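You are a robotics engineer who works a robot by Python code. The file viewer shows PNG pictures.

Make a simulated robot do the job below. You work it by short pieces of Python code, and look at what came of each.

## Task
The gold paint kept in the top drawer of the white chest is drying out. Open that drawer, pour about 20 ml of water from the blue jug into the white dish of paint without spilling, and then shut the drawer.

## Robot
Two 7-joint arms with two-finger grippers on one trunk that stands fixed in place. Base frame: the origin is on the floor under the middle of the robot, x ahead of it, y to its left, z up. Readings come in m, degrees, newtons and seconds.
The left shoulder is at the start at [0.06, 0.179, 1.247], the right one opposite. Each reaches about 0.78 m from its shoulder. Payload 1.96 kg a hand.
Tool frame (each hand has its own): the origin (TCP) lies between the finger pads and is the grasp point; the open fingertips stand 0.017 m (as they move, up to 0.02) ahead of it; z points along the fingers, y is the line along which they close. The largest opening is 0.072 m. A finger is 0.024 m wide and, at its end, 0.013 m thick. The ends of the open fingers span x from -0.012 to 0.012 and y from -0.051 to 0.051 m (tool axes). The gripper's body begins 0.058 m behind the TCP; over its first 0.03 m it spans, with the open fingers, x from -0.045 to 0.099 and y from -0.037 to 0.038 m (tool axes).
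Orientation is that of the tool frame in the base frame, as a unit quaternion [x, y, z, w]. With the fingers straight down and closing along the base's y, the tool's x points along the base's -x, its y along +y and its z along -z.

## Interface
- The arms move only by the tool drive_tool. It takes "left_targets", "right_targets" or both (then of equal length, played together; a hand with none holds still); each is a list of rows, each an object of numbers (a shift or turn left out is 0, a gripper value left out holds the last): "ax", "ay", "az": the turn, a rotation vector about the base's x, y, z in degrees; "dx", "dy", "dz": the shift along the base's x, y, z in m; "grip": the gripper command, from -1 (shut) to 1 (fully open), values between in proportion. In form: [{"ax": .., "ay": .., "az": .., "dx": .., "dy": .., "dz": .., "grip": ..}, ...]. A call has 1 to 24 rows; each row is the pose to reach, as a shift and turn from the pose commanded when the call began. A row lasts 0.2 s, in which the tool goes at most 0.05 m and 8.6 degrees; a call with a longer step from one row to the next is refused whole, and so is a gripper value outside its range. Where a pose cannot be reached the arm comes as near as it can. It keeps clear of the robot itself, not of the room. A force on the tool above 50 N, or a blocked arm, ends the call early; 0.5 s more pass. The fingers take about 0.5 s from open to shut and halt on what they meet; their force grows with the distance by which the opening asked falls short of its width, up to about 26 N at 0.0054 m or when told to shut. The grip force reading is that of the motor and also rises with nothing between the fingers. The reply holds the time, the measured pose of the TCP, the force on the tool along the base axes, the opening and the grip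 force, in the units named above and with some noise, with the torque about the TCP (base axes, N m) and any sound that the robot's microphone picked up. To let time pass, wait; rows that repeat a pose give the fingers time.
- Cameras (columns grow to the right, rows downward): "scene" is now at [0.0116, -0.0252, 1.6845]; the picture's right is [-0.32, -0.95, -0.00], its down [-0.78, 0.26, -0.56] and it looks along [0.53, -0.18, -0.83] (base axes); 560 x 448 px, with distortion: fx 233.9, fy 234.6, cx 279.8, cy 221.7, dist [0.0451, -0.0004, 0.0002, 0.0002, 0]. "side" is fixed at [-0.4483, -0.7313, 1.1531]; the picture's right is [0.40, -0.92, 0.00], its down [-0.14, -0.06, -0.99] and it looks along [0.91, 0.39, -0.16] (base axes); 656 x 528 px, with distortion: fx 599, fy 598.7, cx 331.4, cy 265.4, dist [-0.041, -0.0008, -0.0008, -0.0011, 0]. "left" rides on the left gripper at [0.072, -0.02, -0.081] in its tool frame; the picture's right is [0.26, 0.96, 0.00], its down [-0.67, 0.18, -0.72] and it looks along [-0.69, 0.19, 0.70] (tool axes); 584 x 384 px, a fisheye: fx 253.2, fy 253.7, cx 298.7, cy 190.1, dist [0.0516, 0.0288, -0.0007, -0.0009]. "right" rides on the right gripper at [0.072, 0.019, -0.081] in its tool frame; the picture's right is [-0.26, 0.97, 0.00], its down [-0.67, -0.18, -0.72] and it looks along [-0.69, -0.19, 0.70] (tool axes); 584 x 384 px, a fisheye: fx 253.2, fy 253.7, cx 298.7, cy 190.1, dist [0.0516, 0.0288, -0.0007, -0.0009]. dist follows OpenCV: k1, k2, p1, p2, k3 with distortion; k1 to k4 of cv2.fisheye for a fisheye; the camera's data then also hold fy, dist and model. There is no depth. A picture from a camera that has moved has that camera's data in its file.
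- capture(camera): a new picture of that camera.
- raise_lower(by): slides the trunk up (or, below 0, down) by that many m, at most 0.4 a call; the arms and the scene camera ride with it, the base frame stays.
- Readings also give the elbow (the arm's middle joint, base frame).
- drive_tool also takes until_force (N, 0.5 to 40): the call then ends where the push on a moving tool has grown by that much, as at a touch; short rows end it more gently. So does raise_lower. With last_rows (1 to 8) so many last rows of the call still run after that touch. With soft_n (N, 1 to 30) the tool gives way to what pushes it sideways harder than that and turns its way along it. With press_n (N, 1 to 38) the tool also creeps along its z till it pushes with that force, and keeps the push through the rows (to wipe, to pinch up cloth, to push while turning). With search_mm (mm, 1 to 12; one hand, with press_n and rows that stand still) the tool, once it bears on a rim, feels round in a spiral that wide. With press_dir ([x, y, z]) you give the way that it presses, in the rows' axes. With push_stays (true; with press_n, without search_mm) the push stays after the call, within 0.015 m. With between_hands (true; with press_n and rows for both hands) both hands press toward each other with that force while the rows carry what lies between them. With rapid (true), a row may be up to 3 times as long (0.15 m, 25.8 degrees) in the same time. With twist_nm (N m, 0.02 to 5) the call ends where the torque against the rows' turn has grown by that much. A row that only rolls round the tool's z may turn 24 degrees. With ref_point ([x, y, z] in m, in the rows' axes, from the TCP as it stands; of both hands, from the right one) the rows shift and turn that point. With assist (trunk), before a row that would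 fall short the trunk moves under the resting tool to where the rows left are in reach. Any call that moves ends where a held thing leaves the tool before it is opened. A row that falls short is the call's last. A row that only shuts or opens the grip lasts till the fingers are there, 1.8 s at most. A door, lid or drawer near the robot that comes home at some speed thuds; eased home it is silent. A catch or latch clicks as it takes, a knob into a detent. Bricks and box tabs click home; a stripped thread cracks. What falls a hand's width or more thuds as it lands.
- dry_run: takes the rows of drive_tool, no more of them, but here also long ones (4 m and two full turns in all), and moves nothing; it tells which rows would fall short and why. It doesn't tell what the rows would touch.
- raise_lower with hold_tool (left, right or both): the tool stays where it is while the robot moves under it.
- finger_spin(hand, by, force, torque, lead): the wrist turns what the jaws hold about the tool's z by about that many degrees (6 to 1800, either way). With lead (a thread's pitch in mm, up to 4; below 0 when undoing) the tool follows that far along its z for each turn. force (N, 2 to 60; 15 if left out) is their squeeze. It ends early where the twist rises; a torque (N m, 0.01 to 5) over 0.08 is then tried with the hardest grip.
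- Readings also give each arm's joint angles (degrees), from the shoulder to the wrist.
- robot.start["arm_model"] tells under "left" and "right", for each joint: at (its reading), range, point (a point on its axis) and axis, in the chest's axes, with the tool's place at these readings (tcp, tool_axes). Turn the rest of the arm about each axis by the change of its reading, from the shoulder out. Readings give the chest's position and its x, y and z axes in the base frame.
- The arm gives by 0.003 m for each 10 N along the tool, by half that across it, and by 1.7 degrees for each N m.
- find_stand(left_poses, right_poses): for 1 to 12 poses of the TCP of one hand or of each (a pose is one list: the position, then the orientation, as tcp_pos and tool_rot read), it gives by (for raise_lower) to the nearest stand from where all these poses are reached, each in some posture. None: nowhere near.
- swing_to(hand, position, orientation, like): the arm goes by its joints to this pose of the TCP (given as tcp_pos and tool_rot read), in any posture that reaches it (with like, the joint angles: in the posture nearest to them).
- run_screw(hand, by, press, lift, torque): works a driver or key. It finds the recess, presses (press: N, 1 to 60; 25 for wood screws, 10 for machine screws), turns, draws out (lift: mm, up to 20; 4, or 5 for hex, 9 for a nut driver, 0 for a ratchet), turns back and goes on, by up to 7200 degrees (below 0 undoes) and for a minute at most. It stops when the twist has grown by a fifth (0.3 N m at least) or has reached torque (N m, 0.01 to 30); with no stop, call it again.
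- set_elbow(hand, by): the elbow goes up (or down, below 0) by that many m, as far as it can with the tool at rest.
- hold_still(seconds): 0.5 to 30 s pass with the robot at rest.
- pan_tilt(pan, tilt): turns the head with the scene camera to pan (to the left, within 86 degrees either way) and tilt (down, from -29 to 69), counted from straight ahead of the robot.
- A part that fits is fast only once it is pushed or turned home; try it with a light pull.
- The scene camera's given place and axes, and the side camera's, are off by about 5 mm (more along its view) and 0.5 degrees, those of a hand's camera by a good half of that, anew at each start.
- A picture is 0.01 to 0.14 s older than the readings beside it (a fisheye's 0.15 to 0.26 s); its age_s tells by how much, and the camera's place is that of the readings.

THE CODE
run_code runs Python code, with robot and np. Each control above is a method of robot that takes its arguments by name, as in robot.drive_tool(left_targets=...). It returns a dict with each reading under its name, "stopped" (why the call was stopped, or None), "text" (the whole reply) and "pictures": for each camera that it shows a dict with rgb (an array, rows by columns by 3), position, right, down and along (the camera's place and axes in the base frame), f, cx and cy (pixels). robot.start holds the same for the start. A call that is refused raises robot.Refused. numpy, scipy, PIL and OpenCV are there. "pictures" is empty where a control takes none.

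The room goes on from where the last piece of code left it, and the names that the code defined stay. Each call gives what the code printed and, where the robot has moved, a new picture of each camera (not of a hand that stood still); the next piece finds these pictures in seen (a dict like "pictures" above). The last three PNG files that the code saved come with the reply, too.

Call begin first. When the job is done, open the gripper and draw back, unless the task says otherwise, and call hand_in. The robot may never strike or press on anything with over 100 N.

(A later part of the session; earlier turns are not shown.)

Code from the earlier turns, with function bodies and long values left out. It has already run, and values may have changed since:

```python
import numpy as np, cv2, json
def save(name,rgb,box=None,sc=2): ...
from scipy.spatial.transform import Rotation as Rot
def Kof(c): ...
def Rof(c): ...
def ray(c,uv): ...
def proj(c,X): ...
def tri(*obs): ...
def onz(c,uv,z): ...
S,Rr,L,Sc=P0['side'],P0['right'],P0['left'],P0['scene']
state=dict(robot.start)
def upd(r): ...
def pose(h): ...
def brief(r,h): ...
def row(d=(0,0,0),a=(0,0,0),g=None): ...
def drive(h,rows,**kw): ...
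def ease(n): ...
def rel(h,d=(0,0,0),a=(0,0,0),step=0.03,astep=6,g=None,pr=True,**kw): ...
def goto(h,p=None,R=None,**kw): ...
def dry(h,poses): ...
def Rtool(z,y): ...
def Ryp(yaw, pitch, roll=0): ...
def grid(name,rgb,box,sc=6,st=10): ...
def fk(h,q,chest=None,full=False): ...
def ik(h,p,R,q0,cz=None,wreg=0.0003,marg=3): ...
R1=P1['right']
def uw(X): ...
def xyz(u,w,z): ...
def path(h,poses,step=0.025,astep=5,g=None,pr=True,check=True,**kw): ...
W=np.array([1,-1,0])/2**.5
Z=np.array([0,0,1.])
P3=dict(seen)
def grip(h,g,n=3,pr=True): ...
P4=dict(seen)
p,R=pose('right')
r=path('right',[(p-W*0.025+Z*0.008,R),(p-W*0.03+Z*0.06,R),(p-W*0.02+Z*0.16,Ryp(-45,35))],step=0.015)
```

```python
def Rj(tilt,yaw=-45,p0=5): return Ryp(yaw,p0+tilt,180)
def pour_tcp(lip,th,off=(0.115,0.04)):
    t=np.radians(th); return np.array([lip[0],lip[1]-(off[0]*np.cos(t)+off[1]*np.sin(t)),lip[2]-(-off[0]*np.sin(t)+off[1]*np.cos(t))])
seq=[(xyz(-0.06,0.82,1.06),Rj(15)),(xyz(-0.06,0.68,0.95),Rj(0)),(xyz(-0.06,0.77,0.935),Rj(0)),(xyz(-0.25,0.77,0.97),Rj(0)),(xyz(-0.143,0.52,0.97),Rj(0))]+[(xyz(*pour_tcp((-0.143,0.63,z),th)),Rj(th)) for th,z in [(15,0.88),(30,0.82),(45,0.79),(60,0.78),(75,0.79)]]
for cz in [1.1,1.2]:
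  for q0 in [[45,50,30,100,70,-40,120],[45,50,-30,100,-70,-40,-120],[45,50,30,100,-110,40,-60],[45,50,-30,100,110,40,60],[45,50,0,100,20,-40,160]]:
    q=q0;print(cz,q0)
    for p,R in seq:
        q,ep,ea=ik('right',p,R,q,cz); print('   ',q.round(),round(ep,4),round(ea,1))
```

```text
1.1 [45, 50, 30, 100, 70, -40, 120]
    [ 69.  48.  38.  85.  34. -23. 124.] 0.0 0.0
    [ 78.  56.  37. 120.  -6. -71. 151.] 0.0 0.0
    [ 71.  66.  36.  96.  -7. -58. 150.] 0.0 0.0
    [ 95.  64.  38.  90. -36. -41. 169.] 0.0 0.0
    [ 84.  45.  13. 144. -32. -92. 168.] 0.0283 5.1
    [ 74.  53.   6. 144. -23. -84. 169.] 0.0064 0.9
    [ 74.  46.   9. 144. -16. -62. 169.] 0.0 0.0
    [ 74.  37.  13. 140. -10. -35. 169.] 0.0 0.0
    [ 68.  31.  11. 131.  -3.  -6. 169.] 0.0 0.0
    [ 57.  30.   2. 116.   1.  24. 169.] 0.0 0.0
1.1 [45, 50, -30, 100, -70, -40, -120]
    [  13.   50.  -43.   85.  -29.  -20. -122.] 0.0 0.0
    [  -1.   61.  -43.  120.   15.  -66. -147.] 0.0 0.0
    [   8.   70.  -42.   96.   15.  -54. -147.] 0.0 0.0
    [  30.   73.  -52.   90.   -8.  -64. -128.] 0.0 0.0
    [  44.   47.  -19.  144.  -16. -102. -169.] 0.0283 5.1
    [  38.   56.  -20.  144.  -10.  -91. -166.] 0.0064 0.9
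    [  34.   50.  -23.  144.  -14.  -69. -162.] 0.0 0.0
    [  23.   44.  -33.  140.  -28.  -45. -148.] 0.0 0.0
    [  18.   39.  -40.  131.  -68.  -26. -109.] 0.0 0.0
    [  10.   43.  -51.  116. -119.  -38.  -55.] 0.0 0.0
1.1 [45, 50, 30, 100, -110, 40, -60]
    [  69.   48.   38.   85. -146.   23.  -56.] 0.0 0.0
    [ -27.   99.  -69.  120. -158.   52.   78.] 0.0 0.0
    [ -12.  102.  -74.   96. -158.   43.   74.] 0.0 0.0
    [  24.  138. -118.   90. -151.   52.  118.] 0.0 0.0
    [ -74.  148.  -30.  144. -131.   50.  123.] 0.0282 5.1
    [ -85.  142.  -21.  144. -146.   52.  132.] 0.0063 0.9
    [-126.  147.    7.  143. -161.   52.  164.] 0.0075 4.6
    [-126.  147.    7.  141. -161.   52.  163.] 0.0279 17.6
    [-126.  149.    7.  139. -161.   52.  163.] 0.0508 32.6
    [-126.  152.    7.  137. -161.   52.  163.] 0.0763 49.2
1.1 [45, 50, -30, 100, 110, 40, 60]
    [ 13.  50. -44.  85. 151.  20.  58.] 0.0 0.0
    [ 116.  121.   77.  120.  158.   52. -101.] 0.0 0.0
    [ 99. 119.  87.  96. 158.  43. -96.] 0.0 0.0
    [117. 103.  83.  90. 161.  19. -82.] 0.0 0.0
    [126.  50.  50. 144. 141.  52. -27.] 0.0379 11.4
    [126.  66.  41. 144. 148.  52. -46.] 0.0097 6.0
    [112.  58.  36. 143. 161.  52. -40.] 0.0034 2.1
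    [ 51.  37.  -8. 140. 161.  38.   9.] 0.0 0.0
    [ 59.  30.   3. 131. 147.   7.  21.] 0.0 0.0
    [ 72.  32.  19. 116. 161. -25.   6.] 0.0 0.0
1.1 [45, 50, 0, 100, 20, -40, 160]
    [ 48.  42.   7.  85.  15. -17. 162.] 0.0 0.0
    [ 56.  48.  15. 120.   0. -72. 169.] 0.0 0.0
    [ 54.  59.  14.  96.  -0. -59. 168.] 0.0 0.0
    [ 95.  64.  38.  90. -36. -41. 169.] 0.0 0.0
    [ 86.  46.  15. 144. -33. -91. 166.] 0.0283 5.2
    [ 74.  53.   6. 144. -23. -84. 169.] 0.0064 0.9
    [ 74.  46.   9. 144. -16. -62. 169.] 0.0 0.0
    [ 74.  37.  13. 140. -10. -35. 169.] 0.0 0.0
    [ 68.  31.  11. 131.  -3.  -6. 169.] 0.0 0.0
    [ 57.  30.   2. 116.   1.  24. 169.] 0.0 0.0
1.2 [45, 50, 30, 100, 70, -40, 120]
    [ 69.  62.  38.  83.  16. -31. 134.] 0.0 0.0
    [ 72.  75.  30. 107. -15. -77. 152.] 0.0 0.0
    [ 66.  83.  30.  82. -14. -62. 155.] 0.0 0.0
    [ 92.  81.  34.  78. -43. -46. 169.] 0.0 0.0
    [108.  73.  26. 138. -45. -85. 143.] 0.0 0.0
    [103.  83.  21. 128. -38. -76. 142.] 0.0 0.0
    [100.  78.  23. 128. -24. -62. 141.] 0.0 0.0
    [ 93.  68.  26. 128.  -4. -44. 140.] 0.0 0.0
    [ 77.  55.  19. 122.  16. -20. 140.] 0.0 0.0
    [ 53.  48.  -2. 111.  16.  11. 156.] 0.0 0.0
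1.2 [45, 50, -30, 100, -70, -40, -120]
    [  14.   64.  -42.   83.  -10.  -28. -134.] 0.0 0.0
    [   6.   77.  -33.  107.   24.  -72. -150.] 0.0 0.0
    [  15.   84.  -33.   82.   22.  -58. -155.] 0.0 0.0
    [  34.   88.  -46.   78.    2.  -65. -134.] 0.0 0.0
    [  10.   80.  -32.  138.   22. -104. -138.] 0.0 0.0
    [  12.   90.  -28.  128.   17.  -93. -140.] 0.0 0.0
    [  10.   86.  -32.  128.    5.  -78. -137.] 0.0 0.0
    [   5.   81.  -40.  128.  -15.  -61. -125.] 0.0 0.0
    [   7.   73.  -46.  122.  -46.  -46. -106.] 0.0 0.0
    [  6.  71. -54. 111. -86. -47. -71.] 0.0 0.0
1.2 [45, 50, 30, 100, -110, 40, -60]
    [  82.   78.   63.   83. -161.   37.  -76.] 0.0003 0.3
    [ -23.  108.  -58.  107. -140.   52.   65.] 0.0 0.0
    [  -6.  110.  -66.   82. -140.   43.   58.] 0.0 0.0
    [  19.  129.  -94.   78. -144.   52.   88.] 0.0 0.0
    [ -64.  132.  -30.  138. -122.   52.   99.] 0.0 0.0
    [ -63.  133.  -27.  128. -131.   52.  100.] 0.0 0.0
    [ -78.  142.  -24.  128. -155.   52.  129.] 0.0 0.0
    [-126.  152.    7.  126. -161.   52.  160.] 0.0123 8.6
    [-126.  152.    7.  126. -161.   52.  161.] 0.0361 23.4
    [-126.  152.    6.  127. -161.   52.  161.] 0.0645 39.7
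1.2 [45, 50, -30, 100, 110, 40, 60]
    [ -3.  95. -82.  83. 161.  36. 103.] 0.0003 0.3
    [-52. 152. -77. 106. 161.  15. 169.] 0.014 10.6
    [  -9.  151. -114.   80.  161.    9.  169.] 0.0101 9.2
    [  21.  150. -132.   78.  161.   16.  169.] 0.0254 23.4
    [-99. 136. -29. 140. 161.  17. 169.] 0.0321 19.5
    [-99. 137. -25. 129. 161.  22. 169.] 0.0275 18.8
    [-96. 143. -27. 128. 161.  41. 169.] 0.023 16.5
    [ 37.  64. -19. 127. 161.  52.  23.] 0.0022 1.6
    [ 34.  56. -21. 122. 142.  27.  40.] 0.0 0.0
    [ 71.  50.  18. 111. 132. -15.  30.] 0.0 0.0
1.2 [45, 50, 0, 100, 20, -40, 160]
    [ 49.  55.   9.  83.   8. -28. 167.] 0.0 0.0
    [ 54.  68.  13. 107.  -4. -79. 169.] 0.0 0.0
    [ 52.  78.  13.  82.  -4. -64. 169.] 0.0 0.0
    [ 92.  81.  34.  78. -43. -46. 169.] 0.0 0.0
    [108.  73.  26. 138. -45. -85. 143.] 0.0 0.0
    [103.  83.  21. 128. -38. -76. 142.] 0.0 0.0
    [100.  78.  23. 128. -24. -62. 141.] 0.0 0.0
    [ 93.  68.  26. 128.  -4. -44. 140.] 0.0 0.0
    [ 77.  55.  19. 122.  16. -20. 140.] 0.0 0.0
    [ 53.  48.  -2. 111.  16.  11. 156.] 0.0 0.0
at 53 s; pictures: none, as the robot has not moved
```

```python
r=upd(robot.raise_lower(by=0.10)); brief(r,'right')
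for i in range(3):
    r=upd(robot.hold_still(seconds=4)); print(r['right_ft_force'],r['right_torque'])
print(r['text'])
way=[(xyz(0.22,0.38,1.04),Ryp(-45,35,0)),(xyz(0.2,0.45,1.06),Ryp(-45,35,60)),(xyz(0.15,0.52,1.07),Ryp(-45,35,120)),(xyz(0.1,0.6,1.08),Ryp(-45,35,179))]
dry('right',way+seq)
```

```text
t 54.8 stop None p [ 0.384  -0.0433  1.0015] q [ 0.342  0.819 -0.177  0.426] F [-0.2  0.4 -0.8] T [-0.02  0.03  0.  ] w 0.0721 gf 0.0 
  j [-36.4  36.9  12.7 124.3 101.3 -64.7 -21.2] el [ 0.2073 -0.0572  1.3868]
[0.0, 0.3, 0.5] [-0.02, -0.02, 0.0]
[-1.4, 0.3, 0.3] [0.01, 0.04, 0.02]
[0.3, -0.2, 0.2] [-0.03, 0.02, 0.03]
time: 66.8
left_tcp_pos: [0.329, 0.2723, 1.0805]
left_tool_rot: [-0.383, 0.923, 0.014, 0.041]
left_ft_force: [0.2, -1.2, -0.7]
left_mean force: [-0.03, 0.01, 0.06]
left_torque: [0.04, -0.04, -0.01]
left_width: 0.0721
left_finger_force: 0.0
left_joint angles: [-7.6, -2.7, -25.0, 137.6, -5.1, 40.3, 31.4]
left_elbow: [0.0818, 0.1916, 1.4676]
right_tcp_pos: [0.384, -0.0434, 1.0018]
right_tool_rot: [0.343, 0.818, -0.177, 0.426]
right_ft_force: [0.3, -0.2, 0.2]
right_mean force: [-0.03, 0.06, -0.08]
right_torque: [-0.03, 0.02, 0.03]
right_width: 0.0721
right_finger_force: 0.1
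right_joint angles: [-36.3, 36.8, 12.7, 124.3, 101.3, -64.7, -21.2]
right_elbow: [0.2069, -0.0597, 1.3918]
trunk travel left (down, up): [-0.743, 0.247]
chest position: [0.0012, 0.0014, 1.1936]
chest axes: [[1.0, 0.0, -0.0011], [0.0, 1.0, -0.0009], [0.0011, 0.0009, 1.0]]
head pan, tilt: [-18.6, 55.8]
every row is in reach
at 67 s; pictures: scene, right, left, side
```

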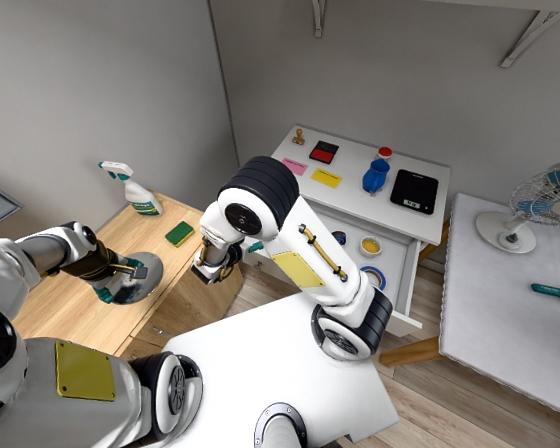

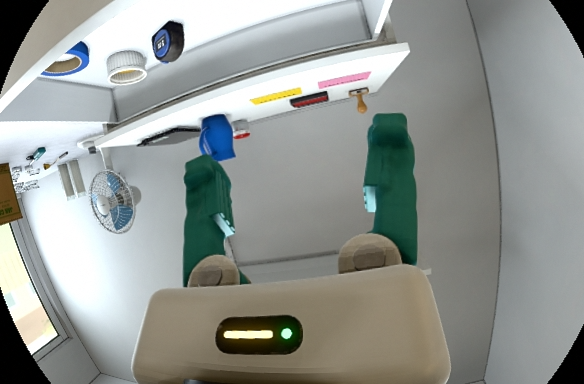

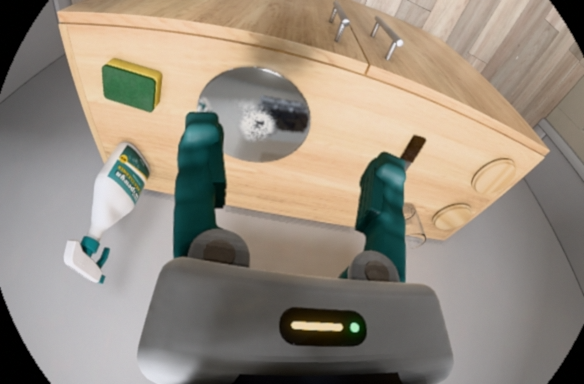

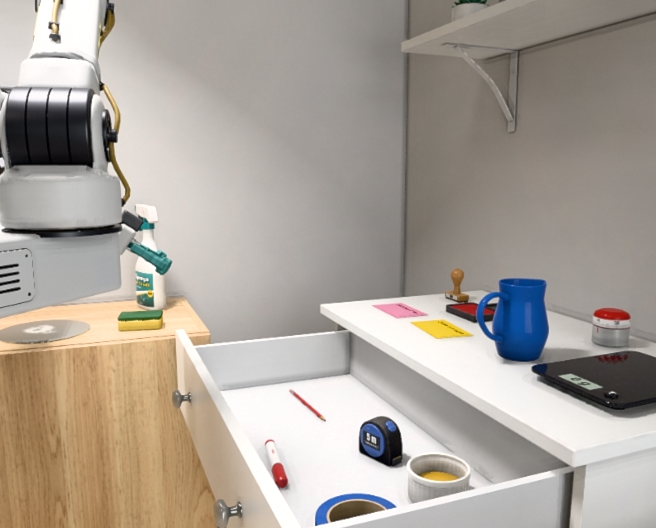

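```python
print('shelf corner',uw(tri((S,(402,50)),(Sc,(263,4)))[0]),'bracket foot',uw(tri((S,(511,131)),(Sc,(316,52)))[0]))
r=path('right',way+[(xyz(-0.06,0.66,1.06),Rj(15))])
```

```text
shelf corner [0.4819 0.8967 1.4362] bracket foot [0.3705 1.1365 1.2472]
t 78.0 stop None p [ 0.4239 -0.5098  1.0585] q [ 0.758 -0.314  0.526  0.224] F [0.2 0.4 0.1] T [ 0.03 -0.02 -0.03] w 0.0721 gf 0.0 
  j [ 48.5  33.    8.1 127.3   6.6 -50.3 172.4] el [ 0.1807 -0.3062  1.4079]
  uw [-0.0607  0.6602  1.0585]
at 78 s; pictures: scene, right, side
```

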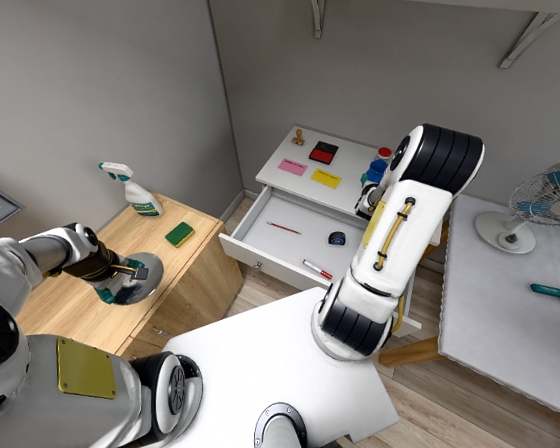

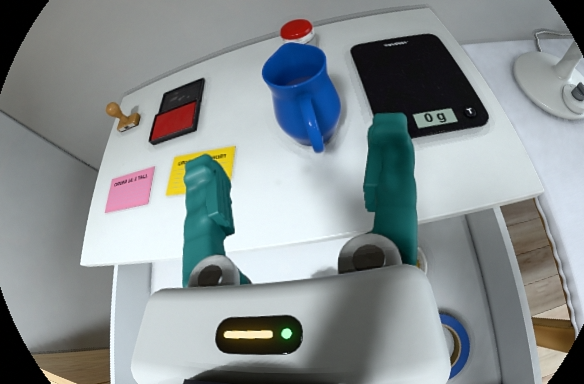

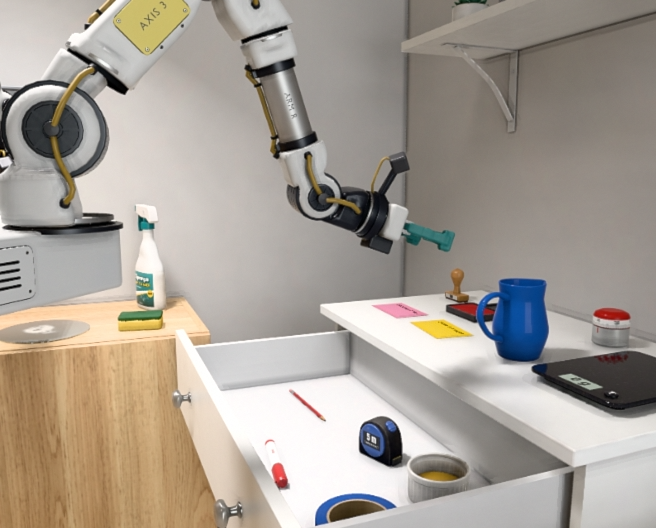

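```python
def cap(n): return robot.capture(camera=n)['pictures'][n]
V=[seen['right']]
r=upd(robot.set_elbow(hand='right',by=-0.04)); brief(r,'right')
r=path('right',[(xyz(-0.04,0.76,1.07),Rj(15))]); robot.hold_still(seconds=0.5); V.append(cap('right'))
r=path('right',[(xyz(-0.04,0.86,1.06),Rj(15))]); robot.hold_still(seconds=0.5); V.append(cap('right'))
save('a.png',V[1]['rgb'],sc=2.5); save('b.png',V[2]['rgb'],sc=2.5)
```

```text
t 79.3 stop None p [ 0.4238 -0.5101  1.0586] q [ 0.758 -0.313  0.528  0.223] F [0.  0.7 0.7] T [ 0.02  0.03 -0.02] w 0.0721 gf 0.0 
  j [ 85.2  45.3  46.4 127.3   9.2 -53.5 143.7] el [ 0.1016 -0.3802  1.3731]
t 80.7 stop None p [ 0.5092 -0.5646  1.0703] q [ 0.755 -0.315  0.531  0.219] F [ 0.   1.4 -0.7] T [-0.03 -0.02 -0.01] w 0.0721 gf 0.1 
  j [ 74.2  53.5  43.6 102.6  16.8 -41.7 135.5] el [ 0.1477 -0.3934  1.3365]
  uw [-0.0392  0.7593  1.0703]
t 82.7 stop None p [ 0.5792 -0.6368  1.0601] q [ 0.758 -0.31   0.531  0.22 ] F [ 0.1 -0.6 -0.2] T [-0.02  0.    0.02] w 0.0721 gf 0.0 
  j [ 62.1  67.4  37.4  69.2  23.7 -26.4 125.6] el [ 0.2031 -0.3985  1.2758]
  uw [-0.0407  0.8598  1.0601]
at 83 s; pictures: scene, right, side, a.png, b.png
```

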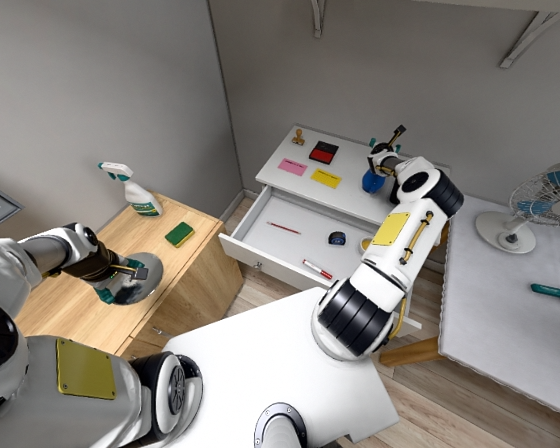

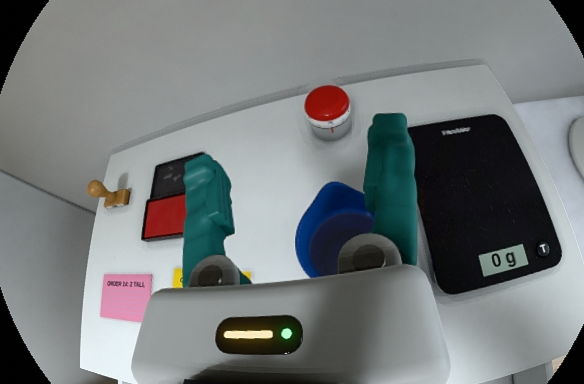

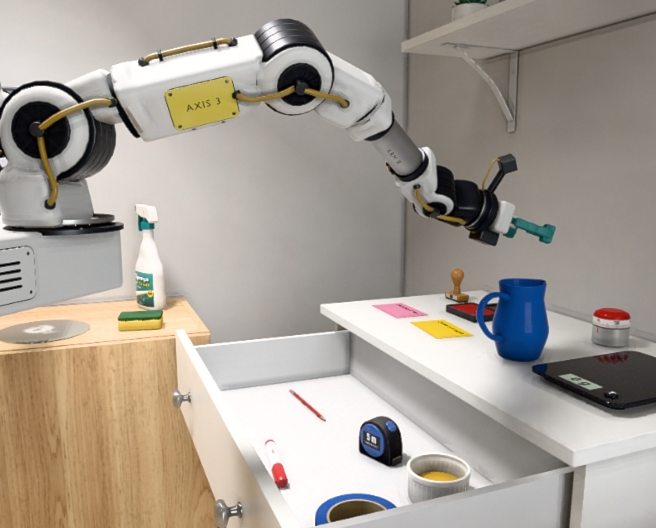

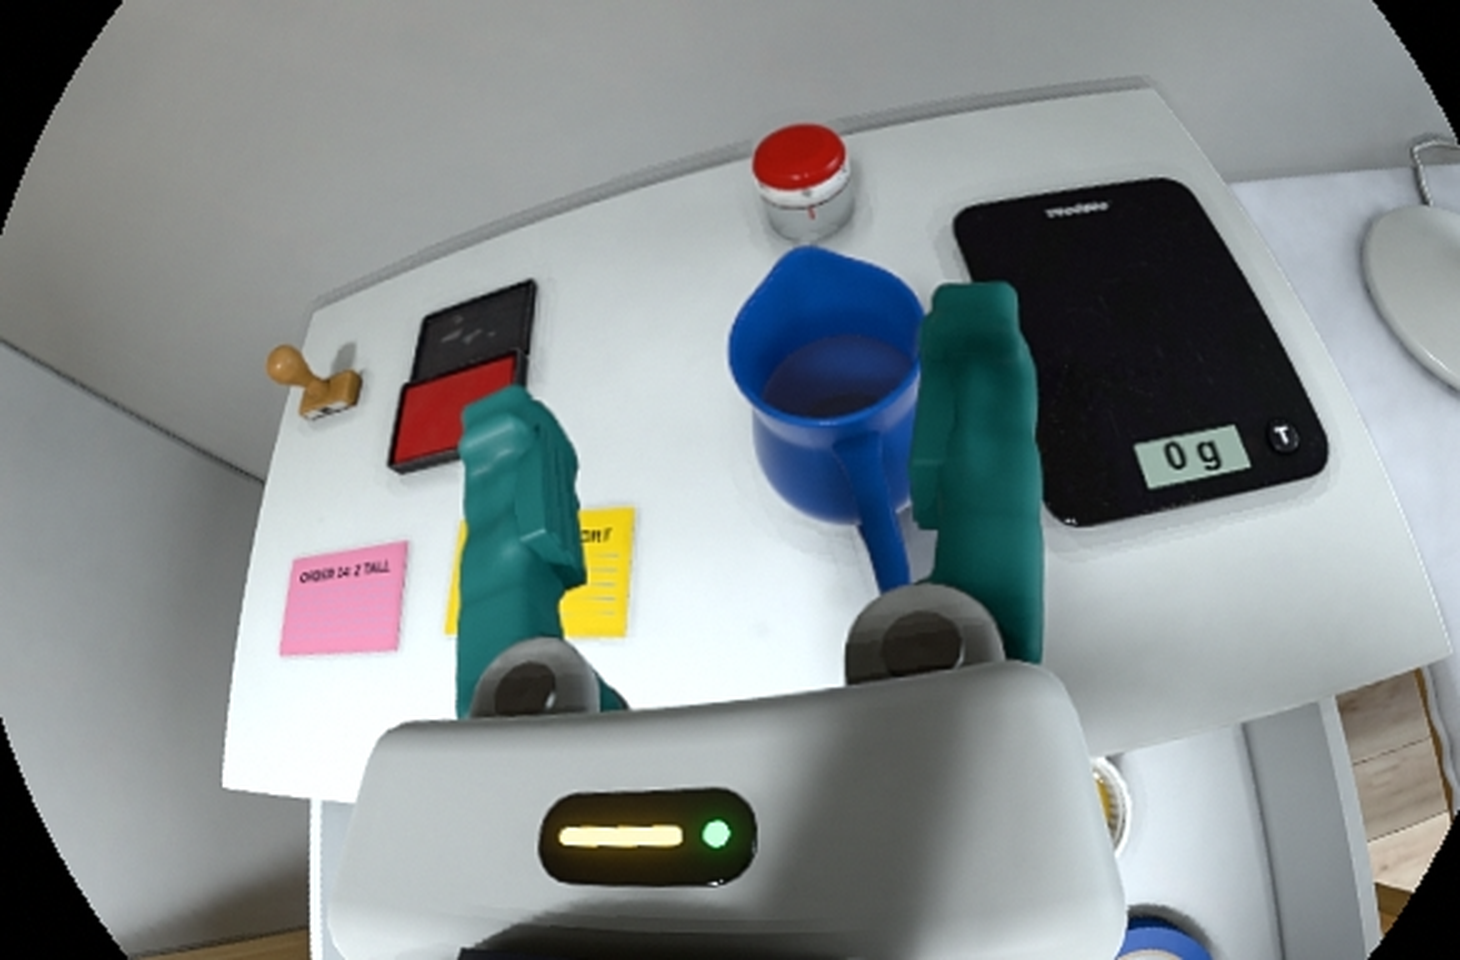

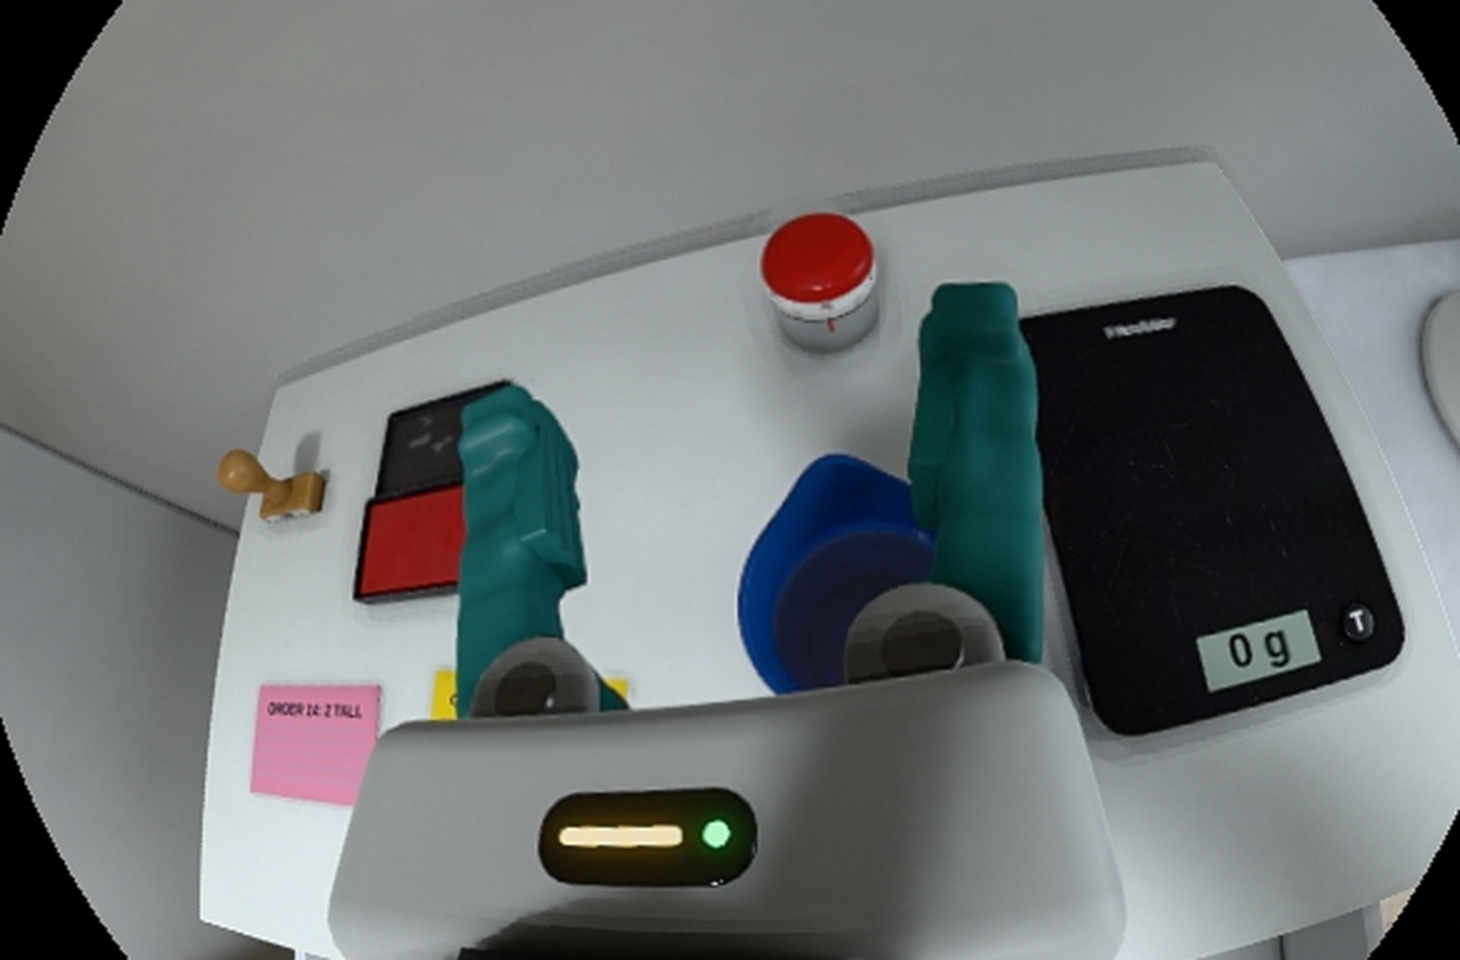

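```python
def view(p,R):
    r=path('right',[(p,R)],pr=False); robot.hold_still(seconds=0.5); V.append(cap('right')); print(len(V)-1,uw(state['right_tcp_pos']),np.array(state['right_joint angles']))
view(xyz(-0.07,0.80,1.06),Rj(15))
view(xyz(-0.14,0.76,1.04),Rj(10,yaw=-35))
view(xyz(0.03,0.76,1.04),Rj(10,yaw=-65))
view(xyz(-0.065,0.70,1.0),Rj(5))
view(xyz(-0.143,0.58,0.97),Rj(30))
def mont(name,ims,cols=2,sc=1):
    h=max(i.shape[0] for i in ims);w=max(i.shape[1] for i in ims);rows=(len(ims)+cols-1)//cols
    M=np.zeros((h*rows,w*cols,3),np.uint8)
    for k,i in enumerate(ims): M[(k//cols)*h:(k//cols)*h+i.shape[0],(k%cols)*w:(k%cols)*w+i.shape[1]]=i
    save(name,M,sc=sc)
mont('a.png',[V[i]['rgb'] for i in (3,4,5,6)],2,1.3)
```

```text
3 [-0.0705  0.8002  1.0595] [ 74.6  60.1  42.7  90.8  13.9 -34.2 133.1]
4 [-0.1404  0.7606  1.0395] [ 96.9  68.   50.9  98.6 -24.8 -30.5 146.2]
5 [0.0303 0.7609 1.0389] [ 58.4  71.6  50.9  88.3  31.2 -73.5 124. ]
6 [-0.0652  0.7006  1.0032] [ 80.4  65.9  39.6 112.9  -8.7 -65.  145.5]
7 [-0.1426  0.577   0.9695] [ 96.2  47.7  35.7 135.6  -5.7 -45.6 148.8]
at 93 s; pictures: scene, right, side, a.png
```

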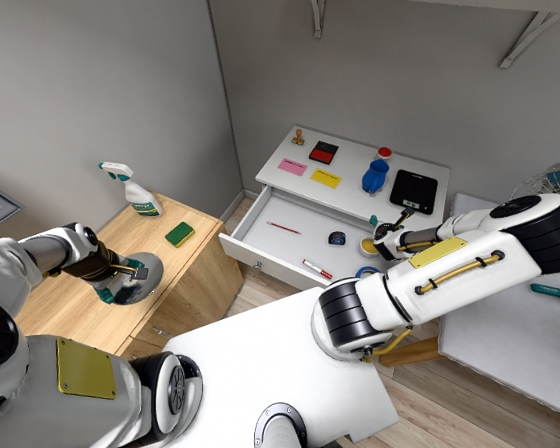

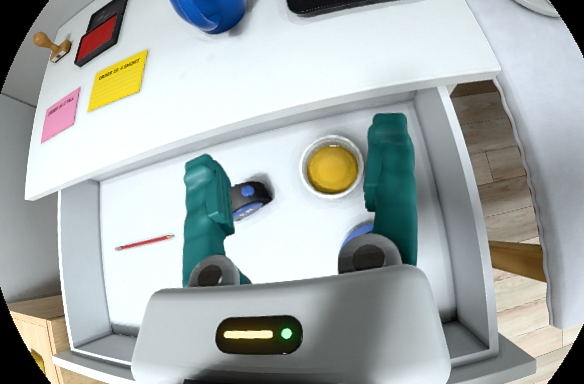

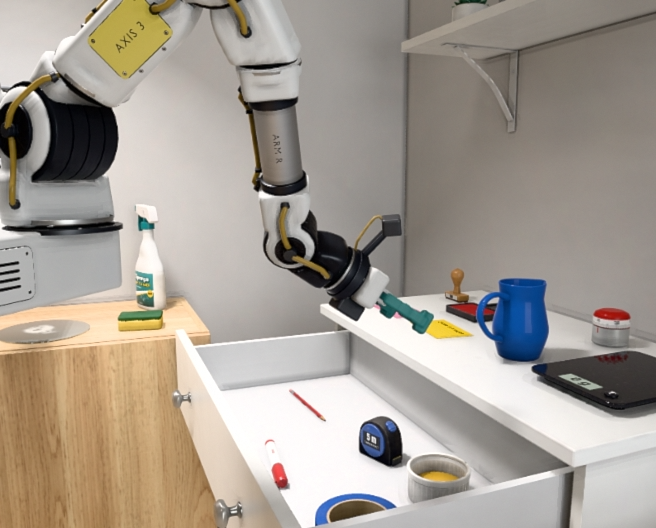

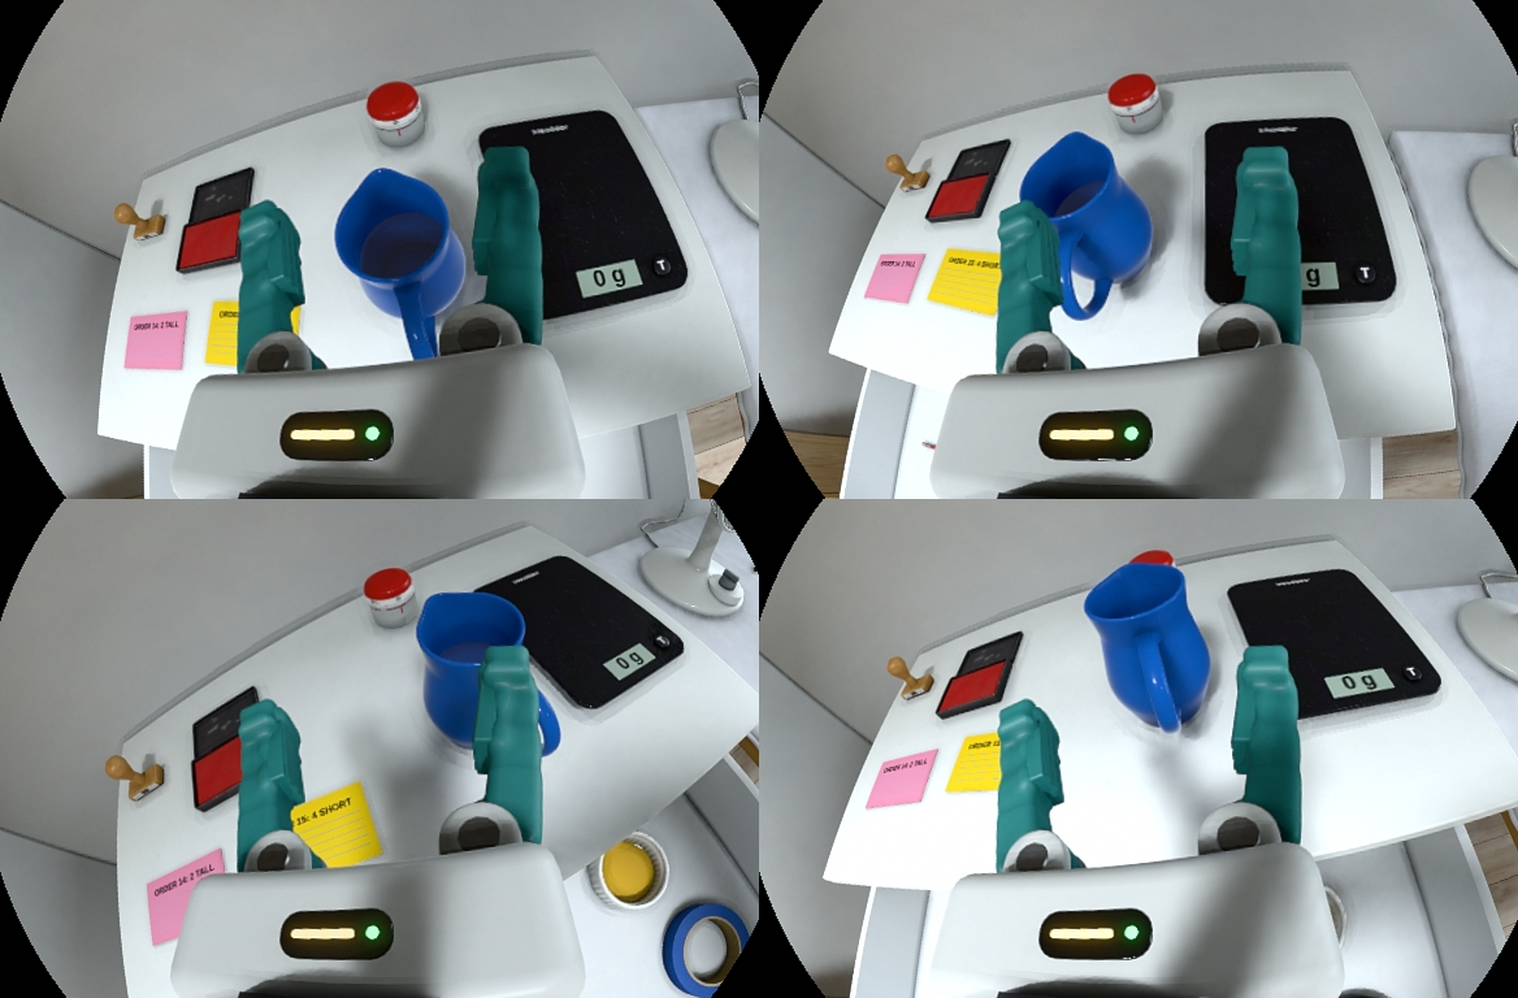

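```python
def bluemask(c):
    a=c['rgb'].astype(float); return ((a[...,2]-a[...,0]>0.35*a[...,2]+6)&(a[...,2]>1.35*a[...,1])).astype(np.uint8)
def tealmask(c):
    a=c['rgb'].astype(float); return ((a[...,1]-a[...,0]>0.25*a[...,1]+4)&(a[...,2]<1.25*a[...,1])).astype(np.uint8)
handmask=cv2.dilate(((sum(tealmask(v) for v in V)>=5)).astype(np.uint8),np.ones((5,5)))
hm=np.zeros_like(handmask); cv2.fillPoly(hm,[np.array([[125,384],[140,290],[185,280],[190,252],[240,252],[255,278],[334,268],[337,232],[420,225],[440,270],[458,384]])],1); handmask|=hm
ph=np.radians(np.arange(0,360,7.5))
zs=np.array([0,0.012,0.03,0.045,0.06,0.08,0.10,0.115,0.13])/0.13
def jug_local(par):
    H=par['H']; rings=[]
    for s,r in zip(zs,par['r']):
        d=np.abs((ph+np.pi)%(2*np.pi)-np.pi); k=np.clip((s-0.77)/0.23,0,1)**1.5
        rr=r+par['sp']*k*np.exp(-(d/par['sw'])**2)
        rings.append(np.c_[rr*np.cos(ph),rr*np.sin(ph),np.full(len(ph),s*H)])
    from scipy.interpolate import CubicSpline
    hp=np.array(par['h']).reshape(-1,2); cs=CubicSpline(np.arange(len(hp)),hp)(np.linspace(0,len(hp)-1,25))
    t=np.gradient(cs,axis=0);t/=np.linalg.norm(t,axis=1)[:,None];n=np.c_[-t[:,1],t[:,0]];a=np.radians(np.arange(0,360,30))
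    hr=[np.c_[c[0]+par['ht']*nn[0]*np.cos(a),par['hw']*np.sin(a),c[1]+par['ht']*nn[1]*np.cos(a)] for c,nn in zip(cs,n)]
    return rings,hr
def render(c,parts,Rm,t,ss=3):
    h,w=c['rgb'].shape[:2]; im=np.zeros((h*ss,w*ss),np.uint8)
    for rs in parts:
        n=len(rs[0]); px=proj(c,np.vstack(rs)@Rm.T+t); px=np.round(((px+.5)*ss-.5)*16).astype(np.int32)
        for i in range(len(rs)-1): cv2.fillConvexPoly(im,cv2.convexHull(px[i*n:(i+2)*n]),255,cv2.LINE_AA,4)
    return cv2.resize(im,(w,h),interpolation=cv2.INTER_AREA)/255.
def unpack(x):
    return dict(u=x[0],w=x[1],z0=x[2],yaw=x[3]*1000,H=x[4],r=x[5:14],sp=x[14],sw=x[15]*20,ht=x[16],hw=x[17],h=x[18:28])
x0=np.r_[-0.058,0.84,0.846,-0.04,0.13,[.032,.036,.041,.043,.041,.036,.033,.034,.036],0.011,0.02,0.004,0.006,[-0.032,0.108,-0.06,0.108,-0.076,0.082,-0.065,0.05,-0.04,0.038],np.zeros(3)]
views=[V[0],V[1],V[3],V[4],V[5],V[6],R1,P3['right'],S]
obs=[]
for c in views:
    m=bluemask(c); ok=np.ones_like(m) if c is S else 1-handmask
    cen=proj(c,xyz(-0.058,0.83,0.91))[0]; rad=0.095*c['f']/np.linalg.norm(xyz(-0.058,0.83,0.91)-c['position'])
    yy,xx=np.mgrid[:m.shape[0],:m.shape[1]]; ok=ok*(np.hypot(xx-cen[0],yy-cen[1])<rad)
    if c is not S and c is not P3['right']:
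        cs_,_=cv2.findContours(m,cv2.RETR_CCOMP,cv2.CHAIN_APPROX_NONE)
        red=c['rgb'][...,2].astype(int)-c['rgb'][...,0]>12; dark=c['rgb'][...,0]<70
        m=m|(cv2.morphologyEx(m,cv2.MORPH_CLOSE,np.ones((25,25)))&red&dark).astype(np.uint8)
    obs.append((cv2.GaussianBlur(m.astype(float),(0,0),1.2),ok.astype(bool)))
use=[0,1,2,3,4,5,6,8]
def res(x):
    par=unpack(x);parts=jug_local(par);Rm=Rot.from_euler('z',par['yaw'],degrees=True).as_matrix();t=xyz(par['u'],par['w'],par['z0']);out=[]
    for i in use:
        c=views[i];m,ok=obs[i]; tt=t+(x[28:31] if c is S else 0)
        out.append((cv2.GaussianBlur(render(c,parts,Rm,tt),(0,0),1.2)-m)[ok])
    return np.r_[np.concatenate(out),(x-x0)*100]
import time; t0=time.time(); x=x0.copy()
for it in range(7):
    r0=res(x); J=np.array([(res(x+np.eye(len(x))[k]*0.0006)-res(x-np.eye(len(x))[k]*0.0006))/0.0012 for k in range(len(x))]).T
    x=x-np.linalg.solve(J.T@J+np.eye(len(x))*2e4,J.T@r0); print(it,r0@r0,time.time()-t0)
xj=x; par=unpack(x); print(par,x[28:])
def overlay(c,m,box=None):
    im=c['rgb'].copy(); cs_,_=cv2.findContours((m>.5).astype(np.uint8),cv2.RETR_LIST,cv2.CHAIN_APPROX_NONE); cv2.drawContours(im,cs_,-1,(255,255,0),1)
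    return im if box is None else im[box[1]:box[3],box[0]:box[2]]
ims=[]
for c in views:
    m=render(c,jug_local(par),Rot.from_euler('z',par['yaw'],degrees=True).as_matrix(),xyz(par['u'],par['w'],par['z0'])+(x[28:] if c is S else 0))
    cen=proj(c,xyz(-0.058,0.83,0.91))[0].astype(int); ims.append(overlay(c,m,(max(0,cen[0]-90),max(0,cen[1]-90),cen[0]+90,cen[1]+90)))
mont('a.png',ims,3,2.4)
```

```text
0 7807.570375851685 5.365498304367065
1 5072.665346992466 10.88782525062561
2 2840.6044085870053 16.223309993743896
3 1416.69843168639 21.671178579330444
4 898.1563123123075 26.878228187561035
5 842.3151272583075 31.925756454467773
6 840.0249244318393 37.18404293060303
{'u': np.float64(-0.05182916240984639), 'w': np.float64(0.8495820734877644), 'z0': np.float64(0.8496406943726967), 'yaw': np.float64(-40.01099916649876), 'H': np.float64(0.12446251394420996), 'r': array([0.0294, 0.0332, 0.0404, 0.0439, 0.0424, 0.0389, 0.034 , 0.0348, 0.0377]), 'sp': np.float64(0.009402916938048008), 'sw': np.float64(0.31337646664475444), 'ht': np.float64(0.0028168462372897387), 'hw': np.float64(0.00633107659693478), 'h': array([-0.0318,  0.1025, -0.0668,  0.1077, -0.0867,  0.0817, -0.0674,  0.0465, -0.042 ,  0.0395])} [-0.0083  0.0036 -0.0014]
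at 93 s; pictures: a.png
```

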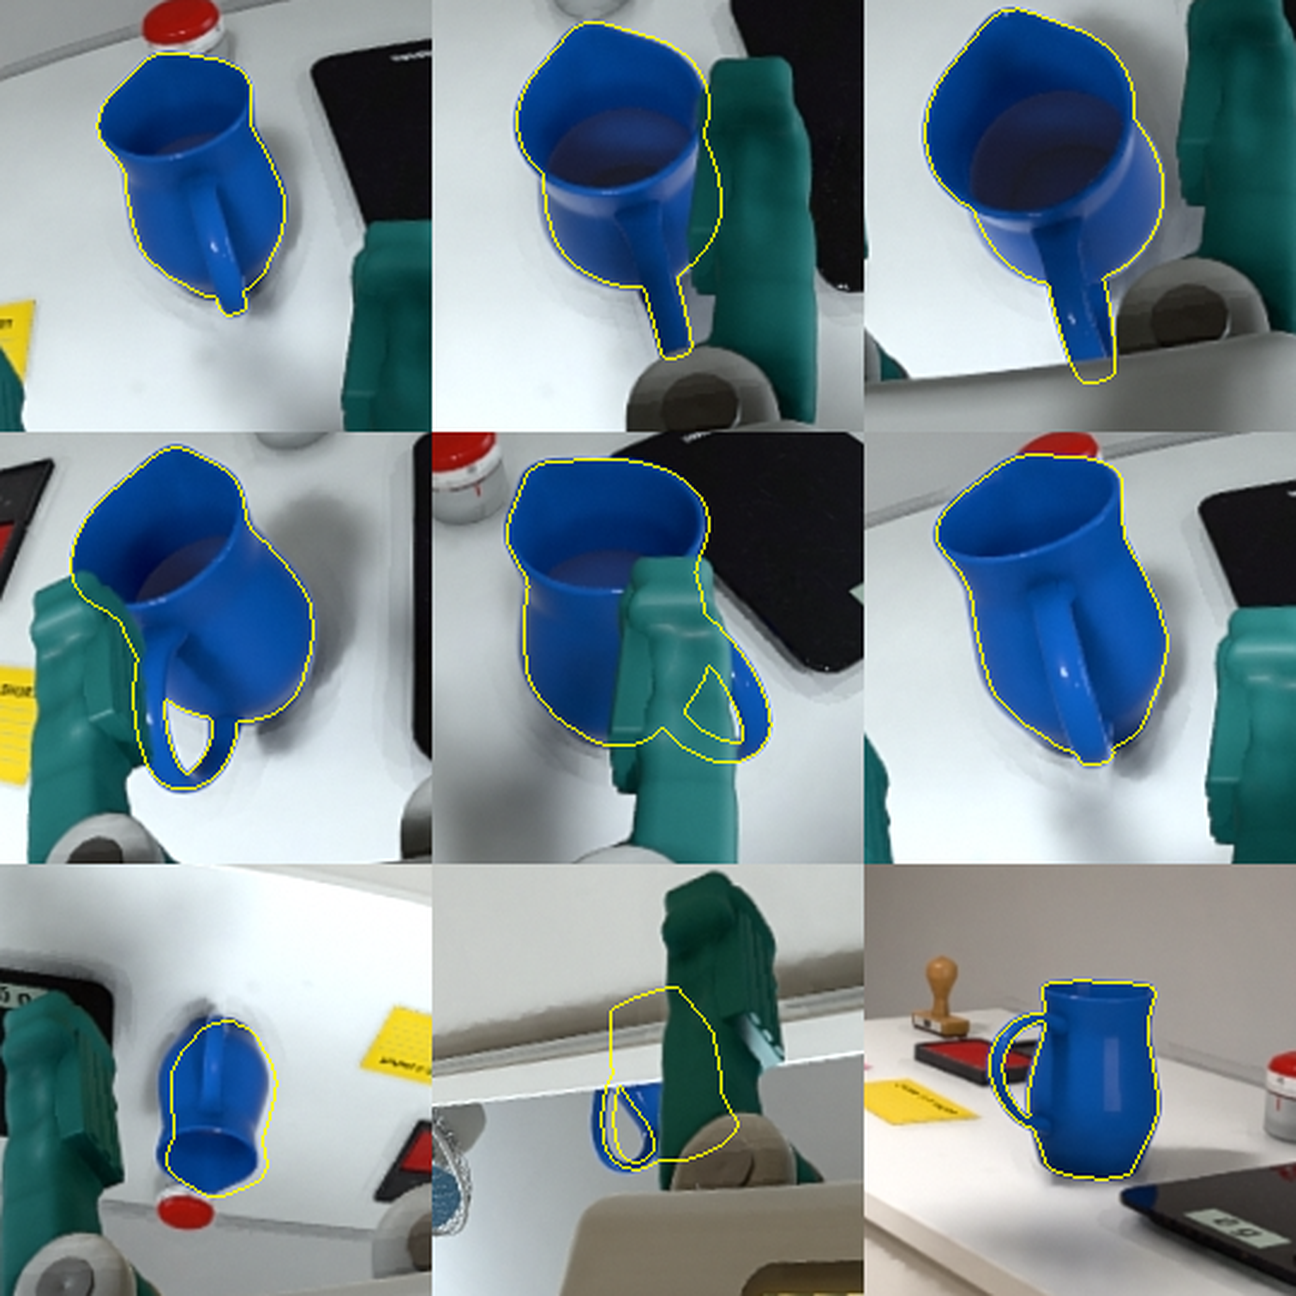

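```python
def corr(c,e):
    d=dict(c);Rc=Rof(c);d['position']=c['position']+Rc@e[:3];Rn=Rc@Rot.from_rotvec(e[3:6]).as_matrix();d['right'],d['down'],d['along']=Rn.T;return d
# knob held between the pads: its centre lies on the tool's y=0 plane
ck=P4['right']; pk,Rk=np.array([0.452,-0.1113,0.7411]),Rot.from_quat([0.322,0.779,-0.203,0.499])
def knob_y(e):
    o,d=ray(corr(ck,e),(294.5,176)); X=o+d*np.linalg.norm(pk-o); return Rk.inv().apply(X-pk)[1]
print('knob y',knob_y(np.zeros(6)))
x1=np.r_[xj[:28],np.zeros(12)]; x1p=np.r_[x0[:28],np.zeros(12)]
wts=np.r_[np.full(28,100.),[1200]*3,[700]*3,[700]*3,[400]*3]; wts[2]=1500
use=list(range(9))
def res(x):
    par=unpack(x);parts=jug_local(par);Rm=Rot.from_euler('z',par['yaw'],degrees=True).as_matrix();t=xyz(par['u'],par['w'],par['z0']);out=[]
    for i in use:
        c=views[i];m,ok=obs[i]; cc=corr(c,x[34:40] if c is S else x[28:34])
        if i==7: ok=ok&(np.mgrid[:384,:584][0]>245)
        out.append((cv2.GaussianBlur(render(cc,parts,Rm,t),(0,0),1.2)-m)[ok])
    return np.r_[np.concatenate(out),(x-x1p)*wts,knob_y(x[28:34])*6000]
x=x1.copy()
for it in range(5):
    r0=res(x); J=np.array([(res(x+np.eye(len(x))[k]*0.0006)-res(x-np.eye(len(x))[k]*0.0006))/0.0012 for k in range(len(x))]).T
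    x=x-np.linalg.solve(J.T@J+np.eye(len(x))*2e4,J.T@r0); print(it,r0@r0)
xj=x; par=unpack(x); print(par,x[28:]); eR=x[28:34]; eS=x[34:40]
ims=[]
for c in views:
    m=render(corr(c,eS if c is S else eR),jug_local(par),Rot.from_euler('z',par['yaw'],degrees=True).as_matrix(),xyz(par['u'],par['w'],par['z0']))
    cen=proj(c,xyz(-0.058,0.83,0.91))[0].astype(int); ims.append(overlay(c,m,(max(0,cen[0]-90),max(0,cen[1]-90),cen[0]+90,cen[1]+90)))
mont('a.png',ims,3,2)
grid('b.png',V[7]['rgb'],(280,110,390,220),8)
grid('c.png',np.clip(V[3]['rgb'].astype(float)*[3,2,1.4],0,255),(245,120,375,260),7)
```

```text
knob y -0.0006535793657197028
0 1486.0985214259263
1 750.4321397080171
2 542.7455177872747
3 528.9211970882272
4 528.5747069849053
{'u': np.float64(-0.054286837431531516), 'w': np.float64(0.8484790484371669), 'z0': np.float64(0.8469560286654388), 'yaw': np.float64(-39.90841499178301), 'H': np.float64(0.12630259885757647), 'r': array([0.0288, 0.0329, 0.0402, 0.044 , 0.0426, 0.0392, 0.0343, 0.0347, 0.0379]), 'sp': np.float64(0.009554514758015692), 'sw': np.float64(0.3100516109185509), 'ht': np.float64(0.002793422148537874), 'hw': np.float64(0.006304838318627821), 'h': array([-0.0315,  0.1019, -0.0667,  0.1104, -0.0875,  0.084 , -0.0676,  0.0482, -0.0431,  0.0385])} [ 0.0007  0.0008 -0.0013 -0.0015  0.0081 -0.001   0.0011 -0.0003 -0.0005  0.001   0.0038  0.0003]
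at 93 s; pictures: a.png, b.png, c.png
```

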